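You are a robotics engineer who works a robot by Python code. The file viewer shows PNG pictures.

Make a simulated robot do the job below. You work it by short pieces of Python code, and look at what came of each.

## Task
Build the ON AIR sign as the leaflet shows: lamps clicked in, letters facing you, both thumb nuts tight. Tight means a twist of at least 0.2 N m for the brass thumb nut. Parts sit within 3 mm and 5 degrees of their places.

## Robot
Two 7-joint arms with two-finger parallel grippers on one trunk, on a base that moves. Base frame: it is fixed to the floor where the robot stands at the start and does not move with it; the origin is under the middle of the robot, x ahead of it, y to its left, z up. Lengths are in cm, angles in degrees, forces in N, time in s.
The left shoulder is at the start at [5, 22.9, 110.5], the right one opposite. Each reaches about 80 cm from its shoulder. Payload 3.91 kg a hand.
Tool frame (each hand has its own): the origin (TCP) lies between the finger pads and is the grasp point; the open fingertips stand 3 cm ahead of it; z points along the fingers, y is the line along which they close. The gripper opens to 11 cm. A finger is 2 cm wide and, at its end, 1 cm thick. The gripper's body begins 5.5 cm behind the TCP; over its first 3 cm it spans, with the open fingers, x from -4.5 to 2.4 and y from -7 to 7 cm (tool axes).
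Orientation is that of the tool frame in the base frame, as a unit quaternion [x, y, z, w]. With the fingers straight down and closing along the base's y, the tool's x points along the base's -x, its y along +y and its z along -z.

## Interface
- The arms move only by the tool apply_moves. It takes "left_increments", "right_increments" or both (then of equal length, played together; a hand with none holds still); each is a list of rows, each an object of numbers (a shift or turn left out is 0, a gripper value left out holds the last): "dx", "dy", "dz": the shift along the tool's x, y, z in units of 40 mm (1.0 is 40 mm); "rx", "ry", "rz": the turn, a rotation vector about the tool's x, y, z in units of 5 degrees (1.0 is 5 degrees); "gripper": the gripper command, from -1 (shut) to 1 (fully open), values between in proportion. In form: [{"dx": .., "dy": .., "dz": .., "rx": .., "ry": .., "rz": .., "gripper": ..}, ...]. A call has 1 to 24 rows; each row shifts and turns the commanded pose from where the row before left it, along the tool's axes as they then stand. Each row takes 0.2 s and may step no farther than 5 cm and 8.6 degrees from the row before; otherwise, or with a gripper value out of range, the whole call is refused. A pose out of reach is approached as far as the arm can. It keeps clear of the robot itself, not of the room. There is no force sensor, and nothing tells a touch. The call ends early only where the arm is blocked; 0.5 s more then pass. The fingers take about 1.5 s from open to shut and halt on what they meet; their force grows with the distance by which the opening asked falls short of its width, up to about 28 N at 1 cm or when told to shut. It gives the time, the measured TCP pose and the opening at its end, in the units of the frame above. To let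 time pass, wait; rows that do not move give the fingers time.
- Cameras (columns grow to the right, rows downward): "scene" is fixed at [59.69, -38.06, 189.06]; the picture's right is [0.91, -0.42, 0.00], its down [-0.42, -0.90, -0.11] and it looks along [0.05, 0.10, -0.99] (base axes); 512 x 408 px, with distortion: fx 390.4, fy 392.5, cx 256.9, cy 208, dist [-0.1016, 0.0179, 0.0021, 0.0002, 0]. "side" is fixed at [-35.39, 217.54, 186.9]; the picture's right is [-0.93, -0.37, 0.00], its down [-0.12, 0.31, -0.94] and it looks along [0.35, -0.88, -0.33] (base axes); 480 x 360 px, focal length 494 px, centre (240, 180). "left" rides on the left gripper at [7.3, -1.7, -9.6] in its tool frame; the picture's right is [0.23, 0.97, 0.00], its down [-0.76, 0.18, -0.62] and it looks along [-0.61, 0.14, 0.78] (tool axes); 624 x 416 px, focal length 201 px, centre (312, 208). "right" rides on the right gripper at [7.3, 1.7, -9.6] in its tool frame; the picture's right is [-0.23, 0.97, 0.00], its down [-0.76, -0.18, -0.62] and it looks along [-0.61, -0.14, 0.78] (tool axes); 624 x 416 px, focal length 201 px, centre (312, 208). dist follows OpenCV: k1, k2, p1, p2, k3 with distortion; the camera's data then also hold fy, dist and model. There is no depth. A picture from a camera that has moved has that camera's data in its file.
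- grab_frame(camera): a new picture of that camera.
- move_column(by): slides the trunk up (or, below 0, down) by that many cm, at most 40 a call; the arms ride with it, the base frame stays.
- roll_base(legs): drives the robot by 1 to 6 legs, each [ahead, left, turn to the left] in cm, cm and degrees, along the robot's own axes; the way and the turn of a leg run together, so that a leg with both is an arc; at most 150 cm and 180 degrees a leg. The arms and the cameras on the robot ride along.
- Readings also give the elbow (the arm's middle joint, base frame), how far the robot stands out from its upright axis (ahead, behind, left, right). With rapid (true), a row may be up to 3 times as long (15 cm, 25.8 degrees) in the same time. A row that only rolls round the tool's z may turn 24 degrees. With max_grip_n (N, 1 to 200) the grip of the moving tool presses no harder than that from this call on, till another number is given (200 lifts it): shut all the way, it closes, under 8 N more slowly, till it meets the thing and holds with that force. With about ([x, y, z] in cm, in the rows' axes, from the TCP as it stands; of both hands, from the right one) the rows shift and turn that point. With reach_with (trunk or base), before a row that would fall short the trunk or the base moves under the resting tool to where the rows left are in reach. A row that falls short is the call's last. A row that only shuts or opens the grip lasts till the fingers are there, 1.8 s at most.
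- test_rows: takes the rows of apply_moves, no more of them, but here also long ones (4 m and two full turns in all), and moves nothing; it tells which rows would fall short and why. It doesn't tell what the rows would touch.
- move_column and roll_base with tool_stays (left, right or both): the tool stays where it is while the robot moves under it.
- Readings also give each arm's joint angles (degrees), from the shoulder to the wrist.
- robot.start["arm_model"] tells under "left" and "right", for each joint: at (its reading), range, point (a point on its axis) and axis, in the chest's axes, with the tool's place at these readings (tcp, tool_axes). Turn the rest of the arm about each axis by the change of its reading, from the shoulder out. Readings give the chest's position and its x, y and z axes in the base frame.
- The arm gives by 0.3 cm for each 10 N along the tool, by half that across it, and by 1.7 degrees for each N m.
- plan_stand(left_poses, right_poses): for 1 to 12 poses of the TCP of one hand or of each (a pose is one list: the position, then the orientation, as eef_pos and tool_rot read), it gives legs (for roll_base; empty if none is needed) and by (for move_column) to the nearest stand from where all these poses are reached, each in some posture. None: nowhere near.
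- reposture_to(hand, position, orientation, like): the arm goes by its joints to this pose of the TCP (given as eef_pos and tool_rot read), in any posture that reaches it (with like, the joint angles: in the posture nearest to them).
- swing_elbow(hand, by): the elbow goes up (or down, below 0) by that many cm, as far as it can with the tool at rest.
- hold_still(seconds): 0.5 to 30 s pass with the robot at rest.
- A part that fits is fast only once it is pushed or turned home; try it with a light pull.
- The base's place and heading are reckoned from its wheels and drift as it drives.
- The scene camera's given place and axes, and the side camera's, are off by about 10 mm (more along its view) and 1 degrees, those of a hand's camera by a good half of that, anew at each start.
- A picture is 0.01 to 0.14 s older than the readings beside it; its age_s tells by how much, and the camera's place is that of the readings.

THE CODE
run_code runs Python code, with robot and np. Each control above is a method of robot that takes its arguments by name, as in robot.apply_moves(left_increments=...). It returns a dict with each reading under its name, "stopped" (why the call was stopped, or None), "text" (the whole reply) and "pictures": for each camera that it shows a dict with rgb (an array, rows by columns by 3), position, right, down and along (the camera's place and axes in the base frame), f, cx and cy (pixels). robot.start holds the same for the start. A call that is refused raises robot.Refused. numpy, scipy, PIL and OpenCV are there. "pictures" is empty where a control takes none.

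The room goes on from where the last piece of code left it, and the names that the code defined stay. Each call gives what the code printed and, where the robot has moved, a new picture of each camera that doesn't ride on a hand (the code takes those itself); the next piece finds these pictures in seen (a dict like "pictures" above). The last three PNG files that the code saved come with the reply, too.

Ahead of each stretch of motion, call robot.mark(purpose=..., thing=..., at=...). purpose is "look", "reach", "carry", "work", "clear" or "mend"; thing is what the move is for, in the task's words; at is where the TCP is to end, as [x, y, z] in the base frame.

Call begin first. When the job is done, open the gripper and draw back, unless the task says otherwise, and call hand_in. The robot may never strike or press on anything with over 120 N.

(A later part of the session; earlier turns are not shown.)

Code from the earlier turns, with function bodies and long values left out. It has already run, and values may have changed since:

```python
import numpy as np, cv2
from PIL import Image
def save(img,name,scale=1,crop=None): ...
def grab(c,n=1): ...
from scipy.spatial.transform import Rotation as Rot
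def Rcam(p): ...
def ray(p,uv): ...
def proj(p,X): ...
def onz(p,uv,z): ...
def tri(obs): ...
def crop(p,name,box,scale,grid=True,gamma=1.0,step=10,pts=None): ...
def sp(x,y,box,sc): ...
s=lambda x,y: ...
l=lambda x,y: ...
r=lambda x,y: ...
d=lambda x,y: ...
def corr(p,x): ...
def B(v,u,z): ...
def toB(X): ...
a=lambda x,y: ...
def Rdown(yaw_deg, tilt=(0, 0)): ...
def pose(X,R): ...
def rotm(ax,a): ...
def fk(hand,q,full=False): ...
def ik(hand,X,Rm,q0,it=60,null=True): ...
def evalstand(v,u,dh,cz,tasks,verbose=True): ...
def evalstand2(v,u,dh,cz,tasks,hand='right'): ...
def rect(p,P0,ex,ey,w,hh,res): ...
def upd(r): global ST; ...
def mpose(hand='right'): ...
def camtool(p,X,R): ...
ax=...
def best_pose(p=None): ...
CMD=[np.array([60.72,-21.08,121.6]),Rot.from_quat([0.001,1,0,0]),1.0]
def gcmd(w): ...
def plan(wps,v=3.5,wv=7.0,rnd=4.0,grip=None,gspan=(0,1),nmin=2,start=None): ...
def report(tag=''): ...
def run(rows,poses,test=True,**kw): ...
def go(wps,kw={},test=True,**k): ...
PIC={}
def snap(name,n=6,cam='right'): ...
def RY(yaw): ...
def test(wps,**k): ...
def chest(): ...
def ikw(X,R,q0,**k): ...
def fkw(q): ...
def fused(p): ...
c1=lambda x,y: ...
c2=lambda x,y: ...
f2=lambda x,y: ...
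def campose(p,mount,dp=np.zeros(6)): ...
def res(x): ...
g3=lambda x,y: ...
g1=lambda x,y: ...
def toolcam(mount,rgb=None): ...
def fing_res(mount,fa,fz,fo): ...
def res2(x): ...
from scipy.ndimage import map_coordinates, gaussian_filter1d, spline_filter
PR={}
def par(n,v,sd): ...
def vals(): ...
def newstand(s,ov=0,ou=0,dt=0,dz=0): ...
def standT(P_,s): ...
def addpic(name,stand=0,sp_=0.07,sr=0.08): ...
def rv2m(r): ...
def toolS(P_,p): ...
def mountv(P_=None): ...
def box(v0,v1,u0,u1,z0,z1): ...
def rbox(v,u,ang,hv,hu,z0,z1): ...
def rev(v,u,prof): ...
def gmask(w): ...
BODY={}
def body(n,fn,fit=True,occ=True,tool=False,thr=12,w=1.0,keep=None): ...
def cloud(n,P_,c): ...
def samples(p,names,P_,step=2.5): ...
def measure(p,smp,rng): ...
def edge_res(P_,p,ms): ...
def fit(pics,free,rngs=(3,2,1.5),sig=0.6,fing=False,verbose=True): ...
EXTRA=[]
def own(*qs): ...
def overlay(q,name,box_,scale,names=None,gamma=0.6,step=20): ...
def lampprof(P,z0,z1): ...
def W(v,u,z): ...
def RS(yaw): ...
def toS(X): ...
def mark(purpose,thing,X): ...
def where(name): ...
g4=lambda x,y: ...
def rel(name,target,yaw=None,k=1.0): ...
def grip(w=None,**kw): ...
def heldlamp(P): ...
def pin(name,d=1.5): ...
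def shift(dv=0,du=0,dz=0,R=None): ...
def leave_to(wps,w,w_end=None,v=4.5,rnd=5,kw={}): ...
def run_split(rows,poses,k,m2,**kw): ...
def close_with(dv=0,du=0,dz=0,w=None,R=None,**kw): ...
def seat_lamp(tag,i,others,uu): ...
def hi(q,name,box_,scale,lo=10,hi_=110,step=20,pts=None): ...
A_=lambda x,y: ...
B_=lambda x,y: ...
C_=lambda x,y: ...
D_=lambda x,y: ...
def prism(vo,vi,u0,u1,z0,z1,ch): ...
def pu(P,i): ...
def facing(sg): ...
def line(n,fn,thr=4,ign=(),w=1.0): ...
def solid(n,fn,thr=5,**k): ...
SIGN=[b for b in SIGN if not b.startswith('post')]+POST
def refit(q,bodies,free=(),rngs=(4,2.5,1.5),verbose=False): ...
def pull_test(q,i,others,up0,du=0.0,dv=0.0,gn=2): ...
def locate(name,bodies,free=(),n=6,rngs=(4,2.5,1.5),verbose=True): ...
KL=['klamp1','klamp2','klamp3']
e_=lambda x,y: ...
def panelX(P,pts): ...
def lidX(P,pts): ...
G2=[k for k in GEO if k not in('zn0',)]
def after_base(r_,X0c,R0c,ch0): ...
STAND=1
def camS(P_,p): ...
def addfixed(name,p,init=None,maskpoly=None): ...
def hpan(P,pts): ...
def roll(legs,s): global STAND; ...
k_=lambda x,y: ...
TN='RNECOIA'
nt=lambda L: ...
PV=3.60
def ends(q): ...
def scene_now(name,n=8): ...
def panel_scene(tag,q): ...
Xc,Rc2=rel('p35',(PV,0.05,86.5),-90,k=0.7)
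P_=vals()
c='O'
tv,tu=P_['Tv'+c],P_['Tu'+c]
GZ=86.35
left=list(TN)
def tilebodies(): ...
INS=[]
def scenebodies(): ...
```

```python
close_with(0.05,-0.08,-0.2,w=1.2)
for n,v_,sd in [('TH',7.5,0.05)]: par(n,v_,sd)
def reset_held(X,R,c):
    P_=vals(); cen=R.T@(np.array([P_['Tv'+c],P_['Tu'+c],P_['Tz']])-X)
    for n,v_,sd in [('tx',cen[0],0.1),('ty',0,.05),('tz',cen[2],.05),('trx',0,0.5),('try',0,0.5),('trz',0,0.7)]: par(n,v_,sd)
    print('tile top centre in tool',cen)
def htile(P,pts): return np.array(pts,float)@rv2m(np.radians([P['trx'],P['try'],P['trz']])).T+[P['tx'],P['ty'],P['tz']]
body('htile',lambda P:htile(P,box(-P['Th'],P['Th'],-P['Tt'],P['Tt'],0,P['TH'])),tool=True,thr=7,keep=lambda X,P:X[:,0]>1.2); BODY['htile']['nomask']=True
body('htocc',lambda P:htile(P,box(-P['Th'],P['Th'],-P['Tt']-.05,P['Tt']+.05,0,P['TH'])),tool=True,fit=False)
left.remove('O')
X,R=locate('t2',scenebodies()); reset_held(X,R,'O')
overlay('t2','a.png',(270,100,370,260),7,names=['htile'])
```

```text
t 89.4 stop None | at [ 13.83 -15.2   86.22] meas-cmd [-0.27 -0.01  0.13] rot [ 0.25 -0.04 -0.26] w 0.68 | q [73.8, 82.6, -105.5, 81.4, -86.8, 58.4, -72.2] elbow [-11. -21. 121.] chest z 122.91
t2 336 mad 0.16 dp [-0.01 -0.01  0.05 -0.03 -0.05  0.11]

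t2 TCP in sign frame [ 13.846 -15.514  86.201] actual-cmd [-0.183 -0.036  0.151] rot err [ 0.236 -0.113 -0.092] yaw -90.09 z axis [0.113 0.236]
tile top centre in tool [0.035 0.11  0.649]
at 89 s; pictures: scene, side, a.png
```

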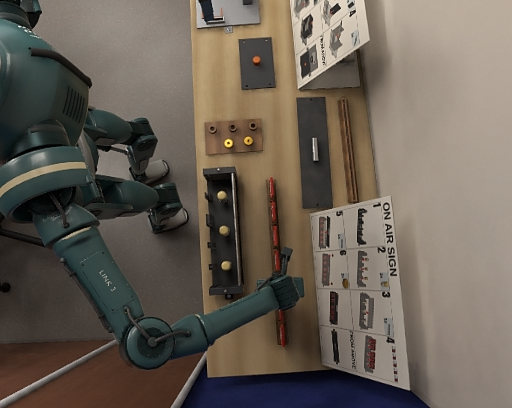

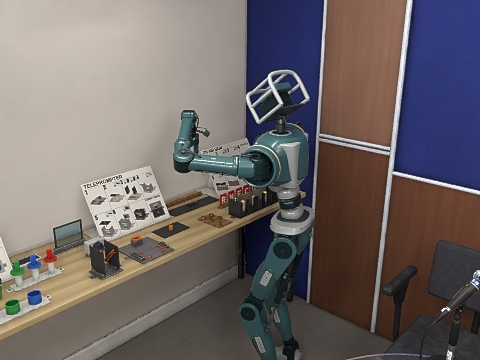

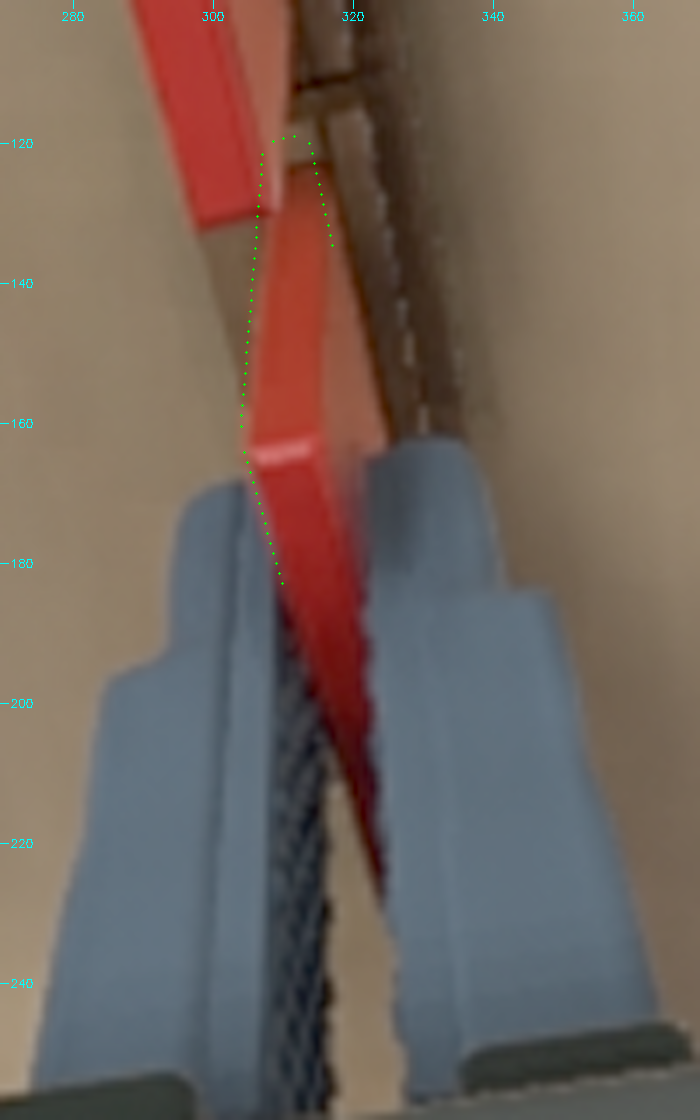

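```python
SLOT={'O':12.46,'N':6.655,'A':-0.847,'I':-6.655,'R':-12.46}; GV=-3.485
def carry_tile(c,off=(-0.1,0,0.2)):
    P_=vals(); su=SLOT[c]-P_['tx']; zt_=86.53+0.55+7.5+P_['tz']; X0=toS(CMD[0])
    mark('carry','letter '+c,W(GV,su,87.2))
    tgt=np.array([GV-0.03,su,zt_])-off
    return go([(W(X0[0],X0[1],96.6),RS(-90)),(W(tgt[0],tgt[1],96.6),RS(-90)),(W(*tgt),RS(-90))],v=4.2,rnd=[6,1.5])
carry_tile('O')
X,R=locate('t3',scenebodies()+['htocc'])
HT=['tx','ty','tz','trx','try','trz']
overlay('t3','a.png',(0,0,624,416),2.4); crop(PIC['t3'],'b.png',(270,80,370,240),7,gamma=0.6)
```

```text
t 92.4 stop None | at [-3.85 12.6  95.2 ] meas-cmd [-0.26  0.05  0.13] rot [ 0.25 -0.04 -0.26] w 0.67 | q [84.0, 69.1, -104.9, 138.5, -107.1, 78.0, 1.2] elbow [ -5. -17. 121.] chest z 122.76
t3 384 mad 0.14 dp [-0.08 -0.07  0.02 -0.09 -0.04  0.09]

t3 TCP in sign frame [-3.644 12.348 95.141] actual-cmd [-0.229 -0.078  0.112] rot err [ 0.195 -0.12  -0.116] yaw -90.12 z axis [0.12  0.195]
at 92 s; pictures: scene, side, a.png, b.png
```

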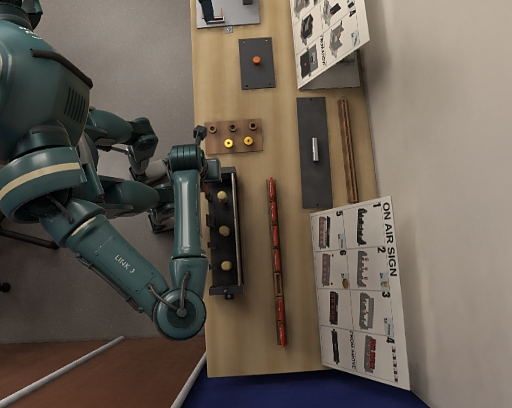

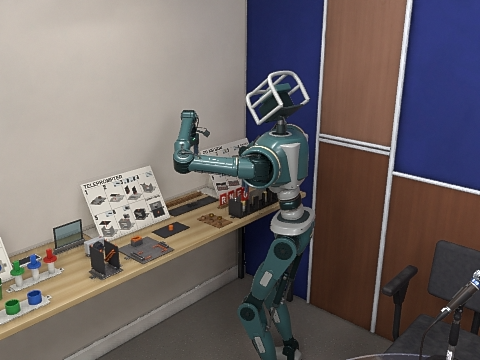

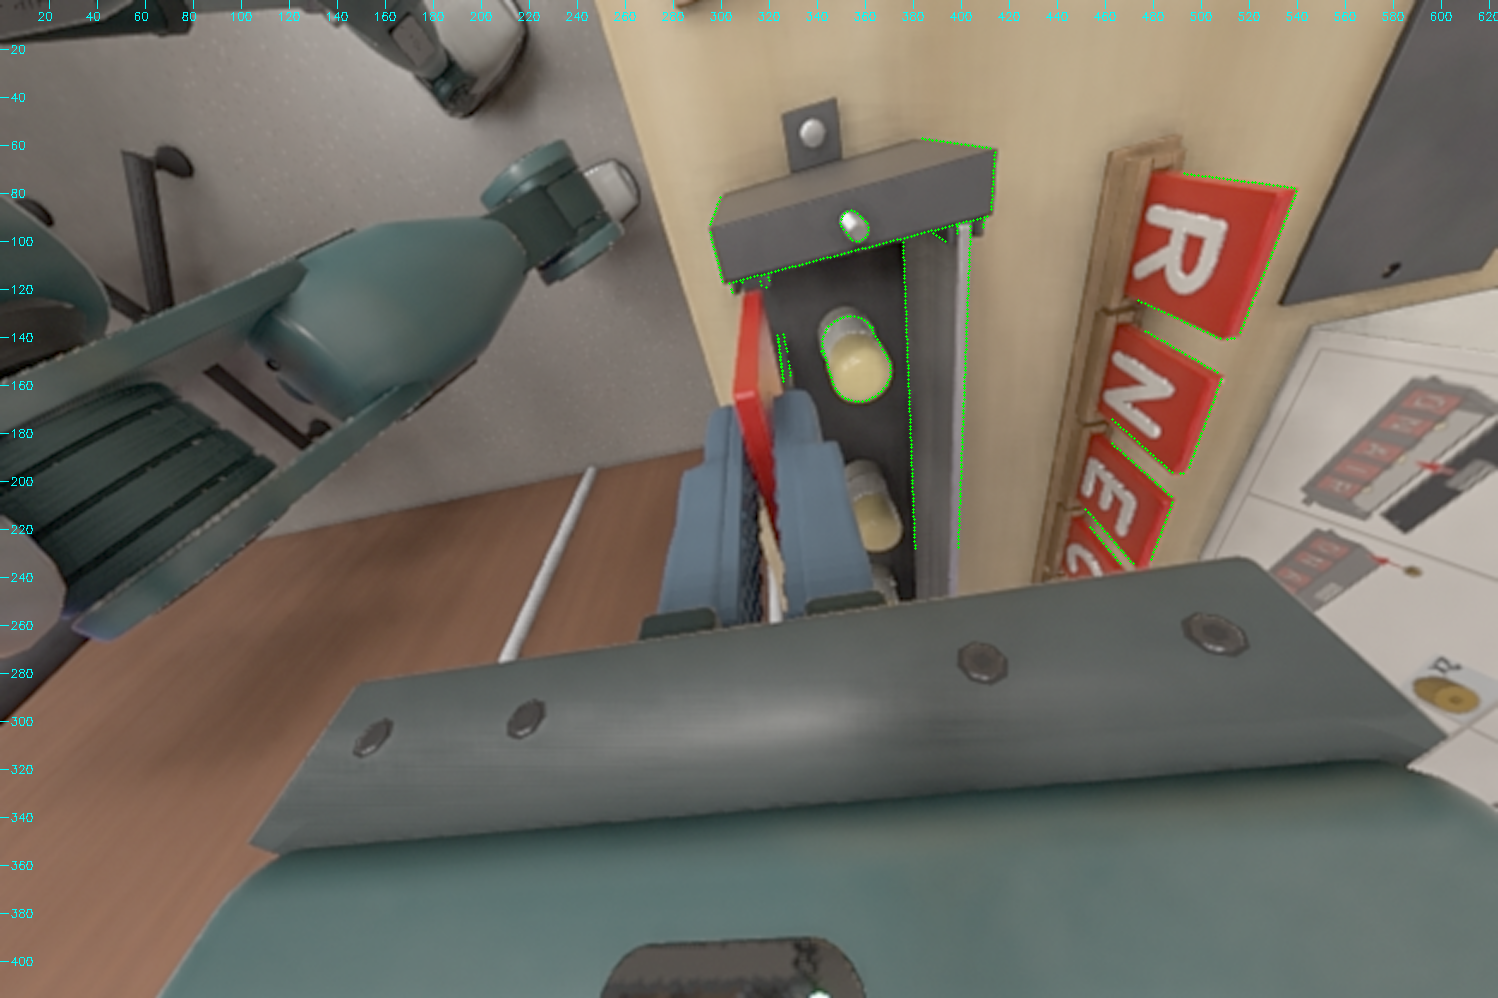

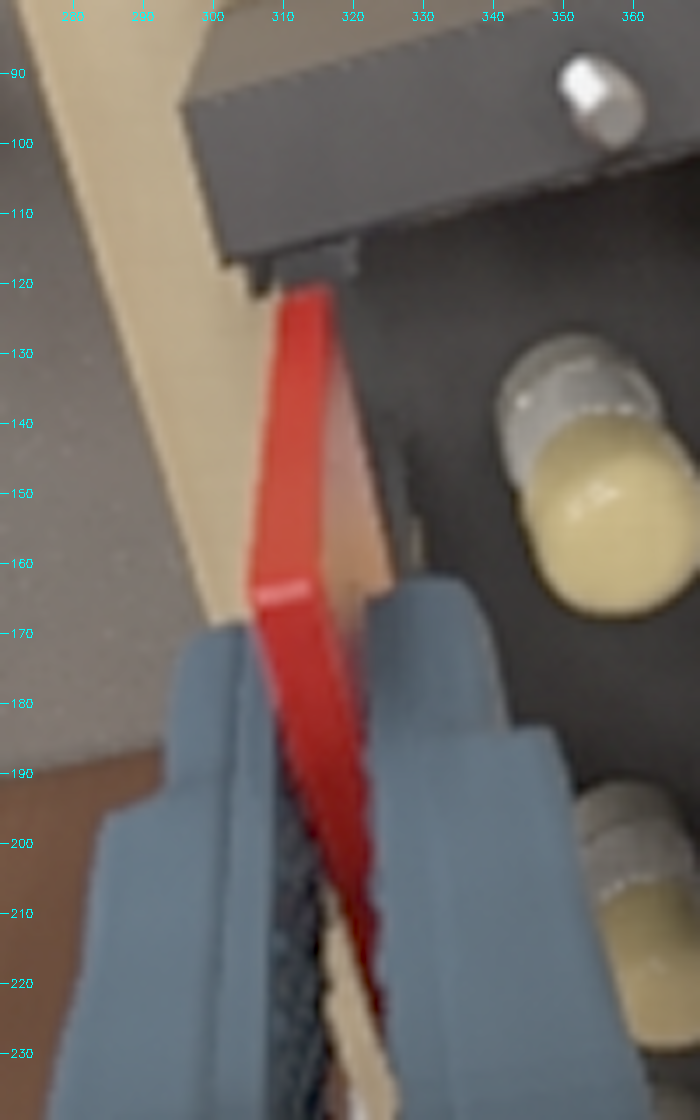

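```python
PR['Th']=[2.5,2.5,0.02]; PR['Tt']=[0.29,0.29,0.03]
body('httop',lambda P:htile(P,[[P['Th']-0.03,-P['Tt']-0.1,0.03],[P['Th']-0.03,P['Tt']+0.1,0.03]]),tool=True,occ=False,fit=False)
body('htrear',lambda P:htile(P,[[P['Th'],P['Tt'],0.3],[P['Th'],P['Tt'],P['TH']-0.3]]),tool=True,occ=False,thr=4,w=0.7); BODY['htrear']['nomask']=True; BODY['htrear']['ign']=('htile',)
def near_edges(q):
    """rows of the held tile's near top (bright bevel) and near bottom edges, along the middle of its end face"""
    p=PIC[q]; P_=vals(); c=toolcam(mountv())
    zs=np.arange(-1.0,9.0,0.02); pts=htile(P_,[[P_['Th'],0,z] for z in zs]); uv=proj(c,pts)
    col=np.stack([np.mean([map_coordinates(p['sp'][k],[uv[:,1],uv[:,0]+o_],order=3,prefilter=False) for o_ in(-1.5,0,1.5)],0) for k in range(3)],1)
    m=(zs>-0.9)&(zs<1.2); i=np.where(m)[0][np.argmax(gaussian_filter1d(col[:,1]+col[:,2],3)[m])]
    red=gaussian_filter1d(col[:,0]-0.5*(col[:,1]+col[:,2]),4,order=1); m=zs>5.8; j=np.where(m)[0][np.argmin(red[m])]
    return uv[i],uv[j]
def fit_tile(q):
    for k in ('tx','tz','try'): PR[k][2]=max(PR[k][2],0.05)
    PR['tx'][2]=0.3
    fit({q:['htile','htrear']},['ty','trx','trz'],rngs=(3,2),verbose=False)
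    top,bot=near_edges(q); c=toolcam(mountv())
    def ex(P):
        a_=proj(c,htile(P,[[P['Th']-0.04,0,0.04],[P['Th'],0,P['TH']-0.03]]))
        return [(a_[0,1]-top[1])/0.3,(a_[1,1]-bot[1])/0.3]
    EXTRA[:]=[ex]
    fit({q:['htile','htrear']},HT+['TH'],rngs=(2,1.5)); EXTRA[:]=[]
    print('top',top,'bot',bot,ex(vals()))
def tile_pose(q,c):
    P_=vals(); X,R=toolS(P_,PIC[q]); E=htile(P_,[[2.5,0,P_['TH']],[-2.5,0,P_['TH']],[0,0,0]])@R.T+X
    m=E[:2].mean(0); yaw=np.degrees(np.arctan2(-(E[0,0]-E[1,0]),E[0,1]-E[1,1])); ax=(E[2]-m)/np.linalg.norm(E[2]-m)
    print('bottom centre',m,'err',m[:2]-[GV,SLOT[c]],'yaw %.2f'%yaw,'lean (v,u)',np.degrees(ax[:2]))
    return m,yaw,np.degrees(ax[:2])
PR['try']=[0.24,0.24,0.3]
P_=vals(); X2,R2=toolS(P_,PIC['t2']); print('world up in tool at grasp',np.degrees(R2.T@np.array([0,0,-1.])))
fit_tile('t3'); tile_pose('t3','O')
overlay('t3','b.png',(270,80,370,240),7,names=['htile','htrear','wallL','fr0L','fr1L'])
```

```text
world up in tool at grasp [-0.236 -0.113 57.295]
t3 47 mad 0.13 dp [-0.08 -0.07  0.02 -0.09 -0.04  0.09]
tx -0.164±0.025; ty 0.018±0.024; tz 0.655±0.048; trx -0.873±0.164; try 0.034±0.177; trz 0.217±0.564; TH 7.496±0.048
top [309.898 164.072] bot [312.392 121.304] [np.float64(0.15704506213779723), np.float64(-0.3283227383152602)]
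bottom centre [-3.496 12.215 86.99 ] err [-0.011 -0.245] yaw -0.33 lean (v,u) [-0.993 -0.226]
at 92 s; pictures: b.png
```

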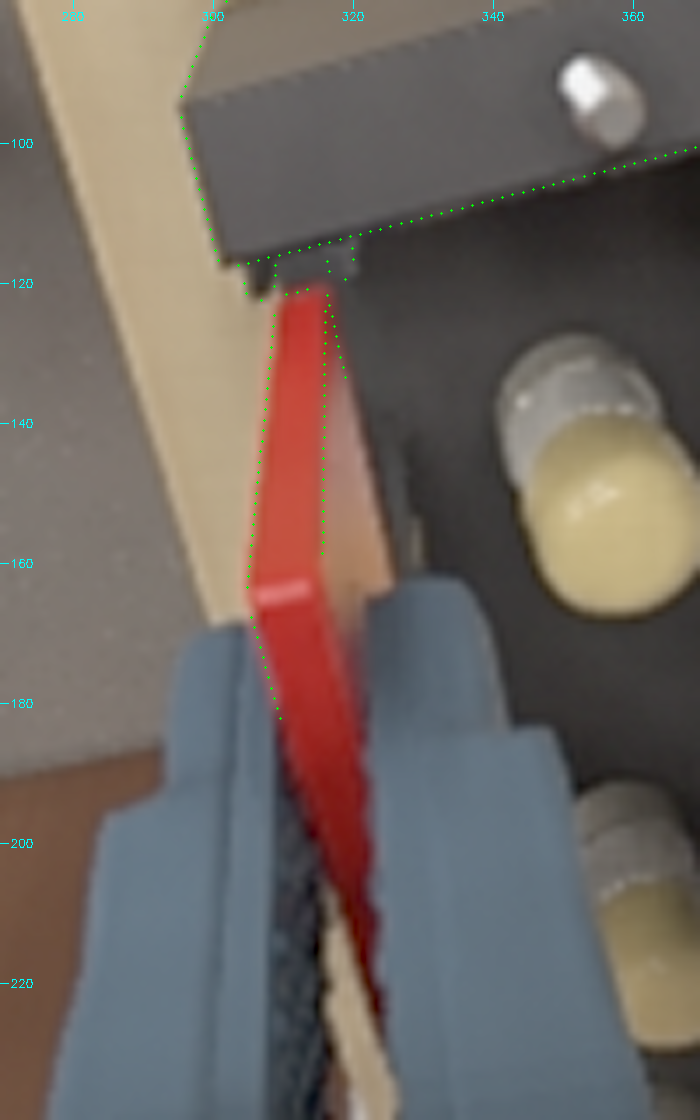

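```python
def top_profile(q,v,u0,u1,z=85.55):
    p=PIC[q]; c=camS(vals(),p); us=np.arange(u0,u1,0.01); uv=proj(c,np.stack([us*0+v,us,us*0+z],1))
    col=np.stack([map_coordinates(p['sp'][k],[uv[:,1],uv[:,0]],order=3,prefilter=False) for k in range(3)],1); return us,col
import matplotlib; matplotlib.use('Agg'); import matplotlib.pyplot as plt
fig,ax=plt.subplots(3,1,figsize=(14,9))
for a_,(q,v_,u0,u1) in zip(ax,[('t1',13.97,-21,-7),('p33',14.02,0,14.5),('p34',14.0,-12,8)]):
    us,col=top_profile(q,v_,u0,u1)
    for k,cc in enumerate('rgb'): a_.plot(us,col[:,k],cc)
    a_.set_xticks(np.arange(np.ceil(u0),u1,0.5)); a_.grid(); a_.set_title(q); a_.tick_params(labelsize=7)
plt.tight_layout(); plt.savefig('a.png')
PR['Th'][2]=0.2
S_={q:SIGN+KL+['panel']*(q[0]=='t')+['hpocc']*(q[0]=='p')+['tileR','tileN','tileE','tileC'] for q in ('p33','p34','p36','t3')}
fit(S_,['Th','Tt','Tz']+[k+c for c in 'RNEC' for k in('Tv','Tu','Tl','Ta')],rngs=(2.5,1.5))
overlay('p36','b.png',(430,0,610,250),4.5)
```

```text
Traceback (most recent call last):
  File "code67", line 5, in <module>
    import matplotlib; matplotlib.use('Agg'); import matplotlib.pyplot as plt
    ^^^^^^^^^^^^^^^^^
ModuleNotFoundError: No module named 'matplotlib'
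at 92 s; pictures: none, as the robot has not moved
```

```python
for q,v_,u0,u1 in [('t1',13.97,-21,-7),('p33',14.02,0,14.5)]:
    us,col=top_profile(q,v_,u0,u1); red=col[:,0]-0.5*(col[:,1]+col[:,2]); g_=gaussian_filter1d(red,4,order=1)*100; br=gaussian_filter1d(col[:,2],3)
    print(q,'edges',[(round(us[i],2),round(g_[i])) for i in range(1,len(us)-1) if abs(g_[i])>80 and abs(g_[i])>=abs(g_[i-1]) and abs(g_[i])>abs(g_[i+1])])
    print('bright',[(round(us[i],2),round(br[i])) for i in range(20,len(us)-20) if br[i]==br[i-20:i+21].max() and br[i]-br[i-20:i+21].min()>15])
PR['Th'][2]=0.2
S_={q:SIGN+KL+['panel']*(q[0]=='t')+['hpocc']*(q[0]=='p')+['tileR','tileN','tileE','tileC'] for q in ('p33','p34','p36','t3')}
fit(S_,['Th','Tt','Tz']+[k+c for c in 'RNEC' for k in('Tv','Tu','Tl','Ta')],rngs=(2.5,1.5))
overlay('p36','b.png',(430,0,610,250),4.5)
```

```text
t1 edges [(np.float64(-18.04), 85), (np.float64(-12.13), -145), (np.float64(-11.45), 458)]
bright [(np.float64(-13.2), 46), (np.float64(-11.58), 33)]
p33 edges [(np.float64(1.75), 168), (np.float64(7.14), -137), (np.float64(8.33), 263), (np.float64(13.11), 96), (np.float64(13.38), -417)]
bright []
p33 498 mad 0.29 dp [ 0.04  0.01  0.01  0.01  0.07 -0.05]
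p34 514 mad 0.25 dp [ 0.03 -0.06  0.01 -0.03  0.06 -0.08]
p36 764 mad 0.21 dp [ 0.03  0.05  0.06 -0.05  0.08 -0.11]
t3 413 mad 0.14 dp [-0.08 -0.07  0.02 -0.09 -0.04  0.09]
Th 2.479±0.006; Tt 0.289±0.008; Tz 85.528±0.011; TvR 14.006±0.012; TuR 10.808±0.013; TlR 0.261±0.529; TaR -0.149±0.263; TvN 14.005±0.012; TuN 4.161±0.007; TlN -0.024±0.294; TaN -0.432±0.141; TvE 13.983±0.011; TuE -2.420±0.014; TlE -0.069±0.260; TaE 0.061±0.185; TvC 13.968±0.019; TuC -9.005±0.041; TlC 0.286±0.365; TaC -0.284±0.363
at 92 s; pictures: b.png
```

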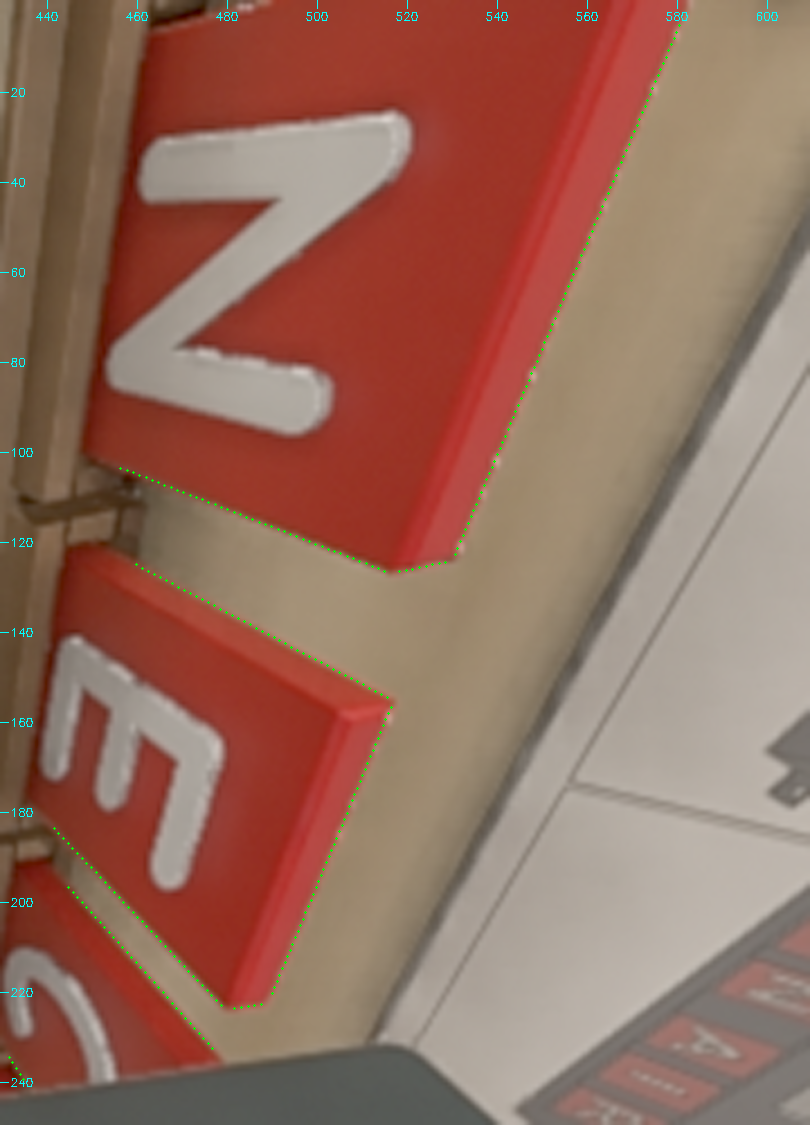

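```python
PR['Th']=[2.49,2.49,0.02]
for i,c in enumerate(TN):
    if c in 'OIA': PR['Tu'+c]=[10.8-6.6*i,10.8-6.6*i,0.08]; PR['Tv'+c]=[13.97,13.97,0.1]; PR['Ta'+c]=[0,0,0.5]; PR['Tl'+c]=[0,0,0.5]
def fit_tile(q):
    PR['tx'][2]=0.15
    fit({q:['htile','htrear']},['ty','trx','trz'],rngs=(3,2),verbose=False)
    top,bot=near_edges(q); c=toolcam(mountv())
    def ex(P):
        a_=proj(c,htile(P,[[P['Th']-0.06,0,0.06],[P['Th']-0.02,0,P['TH']-0.1]]))
        return [(a_[0,1]-top[1])/0.3,(a_[1,1]-bot[1])/0.3]
    EXTRA[:]=[ex]
    fit({q:['htile','htrear']},HT,rngs=(2,1.5)); EXTRA[:]=[]
    print('top',top,'bot',bot,np.round(ex(vals()),1))
PR['TH'][0]=7.5; PR['tx'][1]=-0.09
fit_tile('t3')
def correction(q,c,k=1.0,kr=0.85):
    m,yaw,lean=tile_pose(q,c); o,A=standT(vals(),STAND)
    rv=np.radians(kr*np.array([lean[1],-lean[0],-yaw])); dR=rv2m(rv)
    Xc=toS(CMD[0]); t=np.array([GV-m[0],SLOT[c]-m[1],0])*k
    Xn=m+dR@(Xc-m)+t; Xn[2]=Xc[2]
    return Xn,Rot.from_matrix(A@dR@A.T)*CMD[1],m
Xn,Rn,m=correction('t3','O')
go([(W(Xn[0],Xn[1],Xn[2]-0.15),Rn),(W(Xn[0],Xn[1],Xn[2]-1.3),Rn)],v=0.45,rnd=0.05)
X,R=locate('t4',scenebodies()+['htocc'])
tile_pose('t4','O')
overlay('t4','b.png',(270,80,370,240),7,names=['htile','htrear','wallL','fr0L','fr1L'])
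```

```text
t3 46 mad 0.12 dp [-0.08 -0.07  0.02 -0.09 -0.04  0.09]
tx -0.142±0.024; ty 0.019±0.024; tz 0.651±0.047; trx -0.946±0.168; try 0.140±0.166; trz 0.242±0.566
top [310.07  164.153] bot [312.515 121.284] [0.  0.3]
bottom centre [-3.485 12.251 86.991] err [-0.    -0.209] yaw -0.36 lean (v,u) [-1.067 -0.332]
 t 93.9 stop None | at [-3.59 12.91 93.8 ] meas-cmd [-0.13  0.11  0.03] rot [0.18 0.15 0.01] w 0.67 | q [82.4, 67.4, -105.4, 136.3, -107.5, 77.0, 0.5] elbow [ -4. -16. 120.] chest z 122.76
t4 379 mad 0.15 dp [-0.02  0.03  0.1  -0.1  -0.04  0.02]

t4 TCP in sign frame [-3.478 12.698 93.91 ] actual-cmd [-0.189  0.023  0.181] rot err [0.087 0.012 0.025] yaw -89.67 z axis [-0.918 -0.197]
bottom centre [-3.465 12.546 85.76 ] err [0.02  0.086] yaw 0.09 lean (v,u) [-0.028  0.054]
at 94 s; pictures: scene, side, b.png
```

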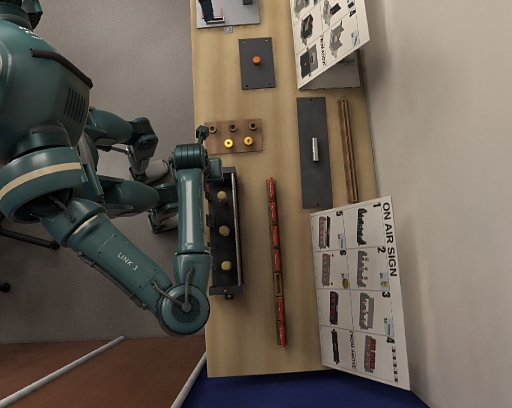

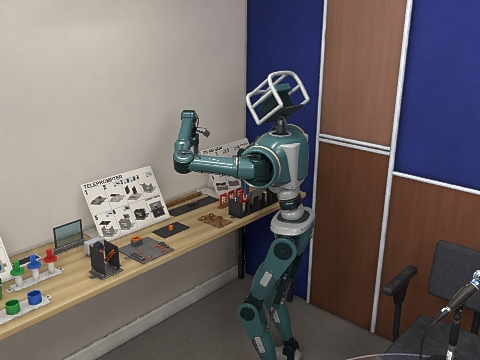

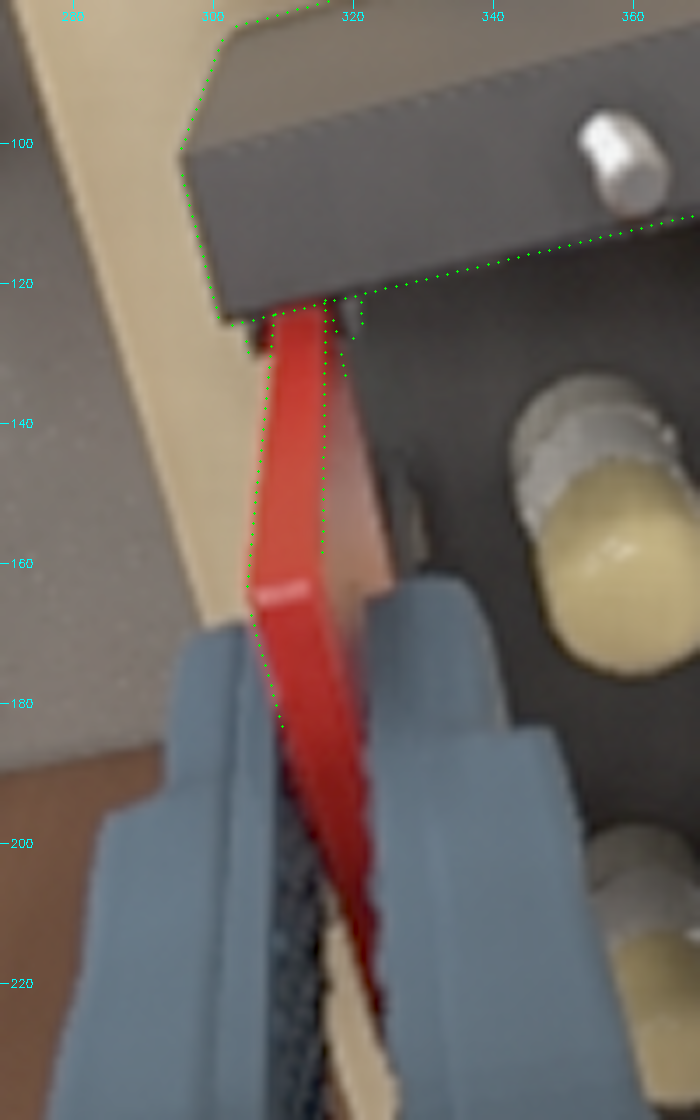

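```python
def finish_tile(q,c,tag):
    Xn,Rn,m=correction(q,c,k=0.8,kr=0.5)
    go([(W(Xn[0],Xn[1],Xn[2]-(m[2]-78.91)-0.15),Rn)],v=1.6)
    locate(tag,scenebodies()+['htocc']); top,bot=near_edges(tag); print('near top row',top)
    m,_,_=tile_pose(tag,c)
    return m
def place_done(c):
    par('Iv'+c,GV,0.05); par('Iu'+c,SLOT[c],0.08); par('Iz'+c,86.41,0.2)
    body('in'+c,lambda P,c=c:box(P['Iv'+c]-0.29,P['Iv'+c]+0.29,P['Iu'+c]-2.49,P['Iu'+c]+2.49,78.95,P['Iz'+c]),thr=10,w=0.5); INS.append('in'+c)
def fetch_tile(prev,c,tag,off=(-0.12,0.03,0.25)):
    X0=toS(CMD[0]); mark('clear','letter '+prev,W(X0[0],X0[1],92))
    run([dict(gripper=gcmd(1.6))],[(CMD[0],CMD[1])],test=False); place_done(prev)
    P_=vals(); tgt=np.array([P_['Tv'+c]-0.04,P_['Tu'+c],86.25]); mark('reach','letter '+c,W(*tgt)); tgt-=off
    go([(W(X0[0],X0[1],92.6),RS(-90)),(W(tgt[0],tgt[1],92.6),RS(-90)),(W(*tgt),RS(-90))],v=4.2,rnd=[2.5,3],grip=gcmd(2.4),gspan=(0.3,0.6))
    X,R=locate(tag,scenebodies()+(['lid','tray'] if c in 'RN' else []),free=[k+c for k in('Tv','Tl','Ta')])
    overlay(tag,'a.png',(0,0,624,416),2.0); return X,R
m=finish_tile('t4','O','t5')
if m[2]<79.15: X,R=fetch_tile('O','N','t6')
```

```text
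bottom centre [-3.465 12.546 85.76 ] err [0.02  0.086] yaw 0.09 lean (v,u) [-0.028  0.054]
 t 95.6 stop None | at [-3.67 12.82 87.16] meas-cmd [-0.2   0.1   0.39] rot [0.5  0.03 0.05] w 0.67 | q [73.1, 64.1, -109.2, 129.6, -118.0, 69.2, 1.1] elbow [ -4. -15. 118.] chest z 122.78
t5 358 mad 0.17 dp [-0.06  0.   -0.01 -0.15 -0.05  0.02]

t5 TCP in sign frame [-3.47  12.546 87.109] actual-cmd [-0.168 -0.056  0.379] rot err [ 0.306 -0.037  0.097] yaw -89.64 z axis [-0.883  0.048]
near top row [310.063 164.021]
bottom centre [-3.453 12.429 78.958] err [ 0.032 -0.031] yaw 0.12 lean (v,u) [-0.063 -0.192]
 t 96.3 stop None | at [-3.57 12.62 86.94] meas-cmd [-0.1  -0.11  0.17] rot [ 0.28 -0.09  0.05] w 1.65 | q [72.9, 64.0, -109.4, 129.4, -118.6, 69.1, 1.3] elbow [ -4. -15. 118.] chest z 122.76
 t 98.8 stop None | at [13.66  4.56 86.31] meas-cmd [-0.33  0.15  0.27] rot [ 0.03 -0.16 -0.26] w 2.37 | q [76.0, 65.4, -104.5, 95.2, -99.2, 63.3, -37.5] elbow [ -4. -15. 119.] chest z 123.08
t6 726 mad 0.35 dp [ 0.05  0.03 -0.01 -0.17  0.    0.25]
TvN 14.029±0.008; TlN 0.633±0.255; TaN 0.540±0.187
t6 TCP in sign frame [13.873  4.298 86.24 ] actual-cmd [-0.212  0.168  0.24 ] rot err [-0.063 -0.25  -0.002] yaw -90.00 z axis [ 0.25  -0.063]
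at 99 s; pictures: scene, side, a.png
```

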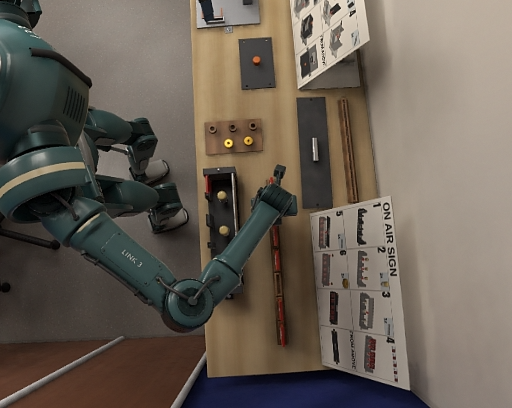

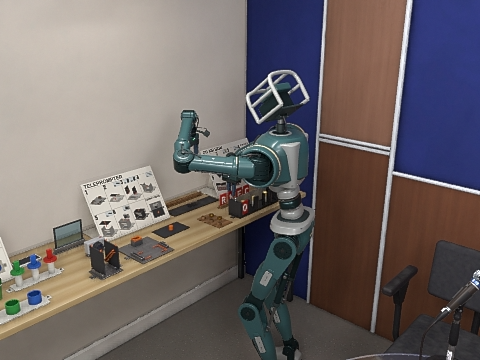

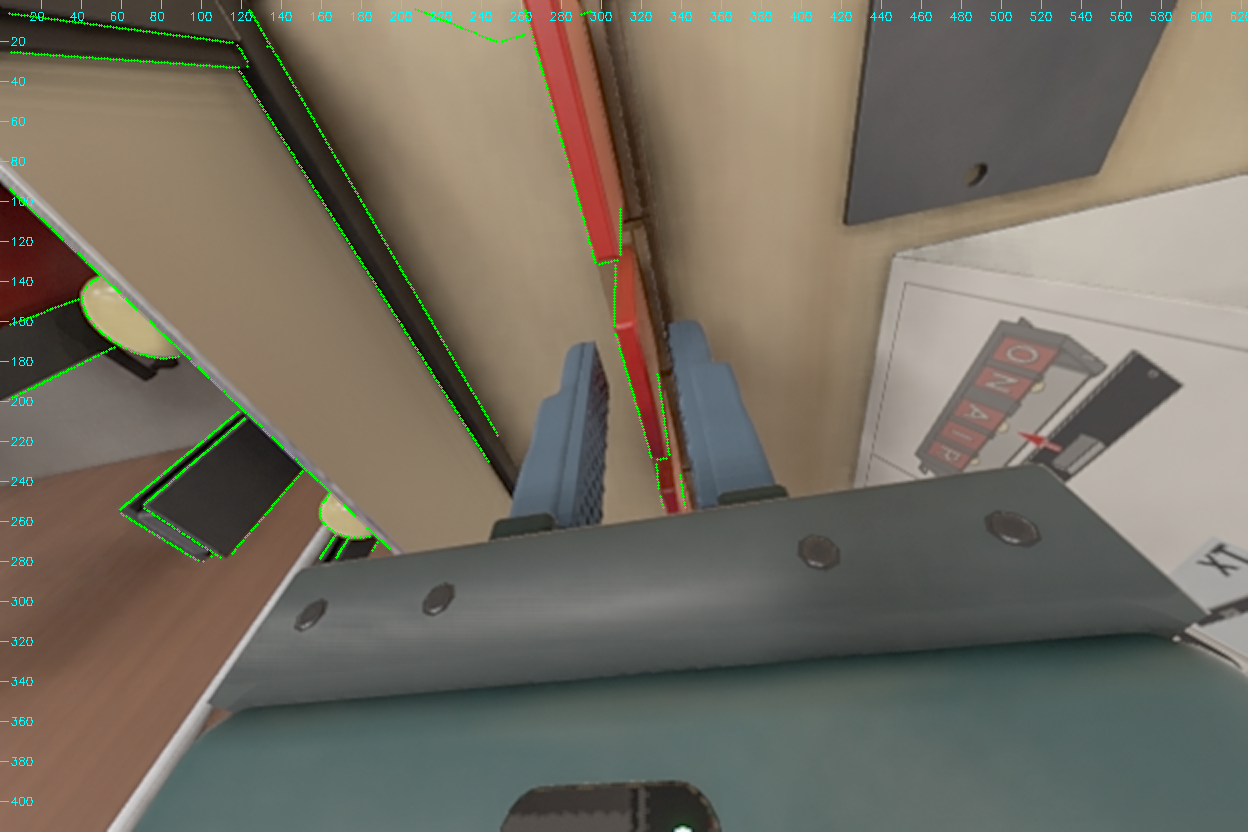

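```python
for n,I,J,T,N,uv in samples(PIC['t6'],PIC['t6']['bodies'],vals()):
    m_=(uv[:,1]<25)&(uv[:,0]>200)&(uv[:,0]<260)
    if m_.any(): print(n,m_.sum())
def take_tile(c,q,tag):
    P_=vals(); X,R=toolS(P_,PIC[q])
    close_with(np.clip(P_['Tv'+c]-0.03-X[0],-.3,.3),np.clip(P_['Tu'+c]-X[1],-.3,.3)*0.7,0,w=1.2)
    left.remove(c)
    X,R=locate(tag,scenebodies()+['htocc']); reset_held(X,R,c)
    PR['try']=[0.1,0.1,0.3]; PR['trx']=[-0.5,-0.5,0.8]; PR['ty']=[0.03,0.03,0.05]
    return 0.45<ST['right_width']<0.9
def hover_tile(c,tag,off=(-0.17,0,0.15)):
    carry_tile(c,off=np.array(off))
    X,R=locate(tag,scenebodies()+['htocc']); fit_tile(tag); tile_pose(tag,c)
    overlay(tag,'b.png',(250,60,390,240),6,names=['htile','htrear']+SIGN+['htocc'][:0])
if take_tile('N','t6','t7'): hover_tile('N','t8')
```

```text
tray 22
 t 100.1 stop None | at [13.91  4.46 86.13] meas-cmd [-0.21  0.14  0.09] rot [-0.07 -0.09 -0.26] w 0.61 | q [75.8, 65.4, -104.5, 94.9, -99.1, 63.2, -37.8] elbow [ -4. -16. 119.] chest z 123.08
t7 622 mad 0.22 dp [ 0.01  0.11  0.02 -0.11 -0.12  0.45]

t7 TCP in sign frame [13.967  4.231 86.16 ] actual-cmd [-0.244  0.197  0.16 ] rot err [-0.007 -0.29   0.148] yaw -89.85 z axis [ 0.29  -0.006]
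tile top centre in tool [-0.07   0.059  0.632]
 t 102.4 stop None | at [-3.59  6.92 95.2 ] meas-cmd [-0.13  0.07  0.1 ] rot [ 0.03 -0.16 -0.26] w 0.61 | q [78.2, 83.1, -100.4, 140.0, -108.3, 77.0, -11.1] elbow [-11. -21. 122.] chest z 123.08
t8 459 mad 0.17 dp [-0.06 -0.    0.08 -0.01  0.07  0.05]

t8 TCP in sign frame [-3.466  6.643 95.233] actual-cmd [-0.121 -0.082  0.171] rot err [ 0.038 -0.134 -0.21 ] yaw -90.21 z axis [0.134 0.038]
t8 49 mad 0.13 dp [-0.06 -0.    0.08 -0.01  0.07  0.05]
tx 0.034±0.024; ty 0.005±0.022; tz 0.629±0.047; trx -0.979±0.147; try 0.312±0.164; trz -0.143±0.525
top [308.661 161.58 ] bot [311.752 118.783] [-0.3  0.8]
bottom centre [-3.313  6.723 87.106] err [0.172 0.068] yaw -0.06 lean (v,u) [-1.115 -0.348]
at 102 s; pictures: scene, side, b.png
```

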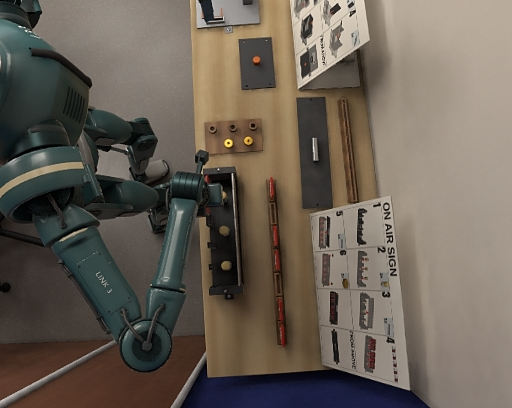

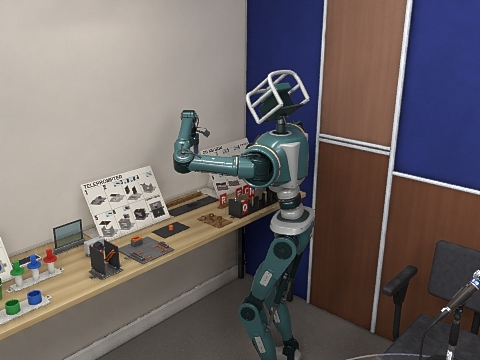

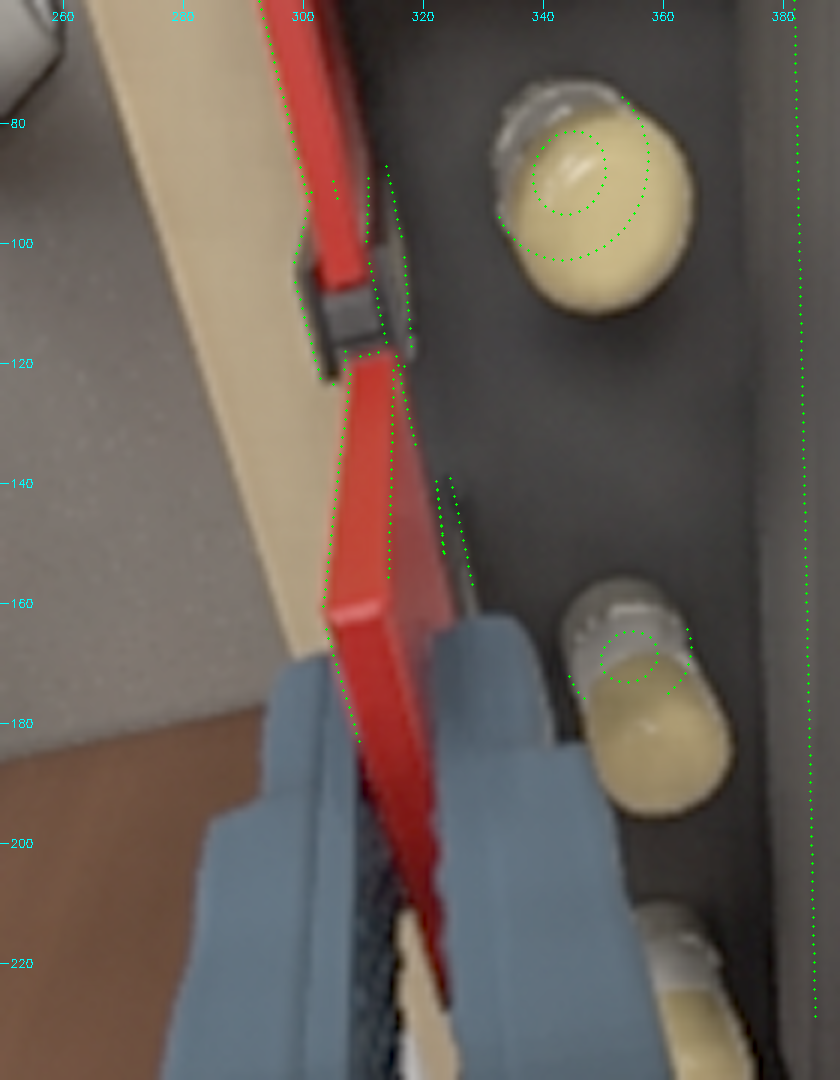

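```python
par('Yz',78.06,0.1)
BODY['tray']['fn']=lambda P:rbox(P['trv'],P['tru'],P['tra'],P['trhv'],P['trhu'],P['zt'],P['Yz'])
G2=[k if k!='trz' else 'Yz' for k in G2]
def enter_tile(q,c,tag):
    Xn,Rn,m=correction(q,c,k=0.9)
    dz=85.75-m[2]; top0,_=near_edges(q); off0=where(q)[0][2]-toS(CMD[0])[2]
    go([(W(Xn[0],Xn[1],Xn[2]-0.15),Rn),(W(Xn[0],Xn[1],Xn[2]+dz),Rn)],v=0.45,rnd=0.05)
    X,R=locate(tag,scenebodies()+['htocc']); top,_=near_edges(tag); m,_,_=tile_pose(tag,c)
    print('top row before/after',top0[1],top[1])
    overlay(tag,'b.png',(270,80,370,240),6,names=['htile','htrear'])
    return m[2]<86.0 and abs(top[1]-top0[1])<0.8
if enter_tile('t8','N','t9'):
    m=finish_tile('t9','N','t10')
    if m[2]<79.15: X,R=fetch_tile('N','A','t11',off=(-0.15,0.05,0.25))
```

```text
bottom centre [-3.313  6.723 87.106] err [0.172 0.068] yaw -0.06 lean (v,u) [-1.115 -0.348]
t8 TCP in sign frame [-3.466  6.643 95.233] actual-cmd [-0.121 -0.082  0.171] rot err [ 0.038 -0.134 -0.21 ] yaw -90.21 z axis [0.134 0.038]
 t 103.9 stop None | at [-3.71  7.02 94.01] meas-cmd [-0.23  0.19  0.26] rot [-0.29 -0.39  0.01] w 0.6 | q [81.2, 81.2, -106.3, 138.5, -109.7, 75.5, -10.3] elbow [-10. -21. 121.] chest z 123.13
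t9 462 mad 0.16 dp [ 0.03 -0.04  0.06 -0.03  0.05 -0.  ]

t9 TCP in sign frame [-3.556  6.75  93.956] actual-cmd [-0.188  0.044  0.25 ] rot err [-0.36  -0.363 -0.019] yaw -89.97 z axis [-0.585 -0.656]
bottom centre [-3.506  6.731 85.827] err [-0.021  0.076] yaw 0.18 lean (v,u) [-0.394  0.342]
top row before/after 161.50071042410846 161.50071042410846
bottom centre [-3.506  6.731 85.827] err [-0.021  0.076] yaw 0.18 lean (v,u) [-0.394  0.342]
 t 105.6 stop None | at [-3.74  6.91 87.12] meas-cmd [-0.3   0.16  0.44] rot [ 0.06 -0.25  0.25] w 0.6 | q [71.7, 76.1, -110.5, 130.9, -119.4, 65.5, -8.5] elbow [ -8. -19. 120.] chest z 123.05
t10 453 mad 0.19 dp [ 0.02 -0.08  0.06  0.12  0.05 -0.11]

t10 TCP in sign frame [-3.463  6.65  87.098] actual-cmd [-0.139  0.029  0.459] rot err [ 0.128 -0.106  0.099] yaw -89.93 z axis [-1.039  0.003]
near top row [309.365 151.324]
bottom centre [-3.477  6.725 78.969] err [0.008 0.07 ] yaw 0.21 lean (v,u) [ 0.06  -0.318]
 t 106.1 stop None | at [-3.6   6.77 86.75] meas-cmd [-0.15  0.02  0.07] rot [ 0.12 -0.16  0.25] w 1.63 | q [71.4, 76.1, -110.7, 130.6, -119.8, 65.0, -8.5] elbow [ -8. -19. 119.] chest z 123.04
 t 109.4 stop None | at [ 13.91 -28.6   86.19] meas-cmd [-0.36 -0.03  0.15] rot [-0.04 -0.25  0.06] w 2.33 | q [71.4, 81.7, -109.9, 55.0, -67.8, 57.6, -103.3] elbow [-11. -21. 121.] chest z 123.05
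t11 114 mad 0.09 dp [ 0.06 -0.01 -0.01  0.03  0.02 -0.06]
TvA 13.950±0.010; TlA 0.315±0.274; TaA -0.064±0.225
t11 TCP in sign frame [ 13.84  -28.989  86.108] actual-cmd [-0.24  -0.139  0.108] rot err [ 0.02  -0.135  0.052] yaw -89.95 z axis [0.135 0.021]
at 109 s; pictures: scene, side, b.png, a.png
```

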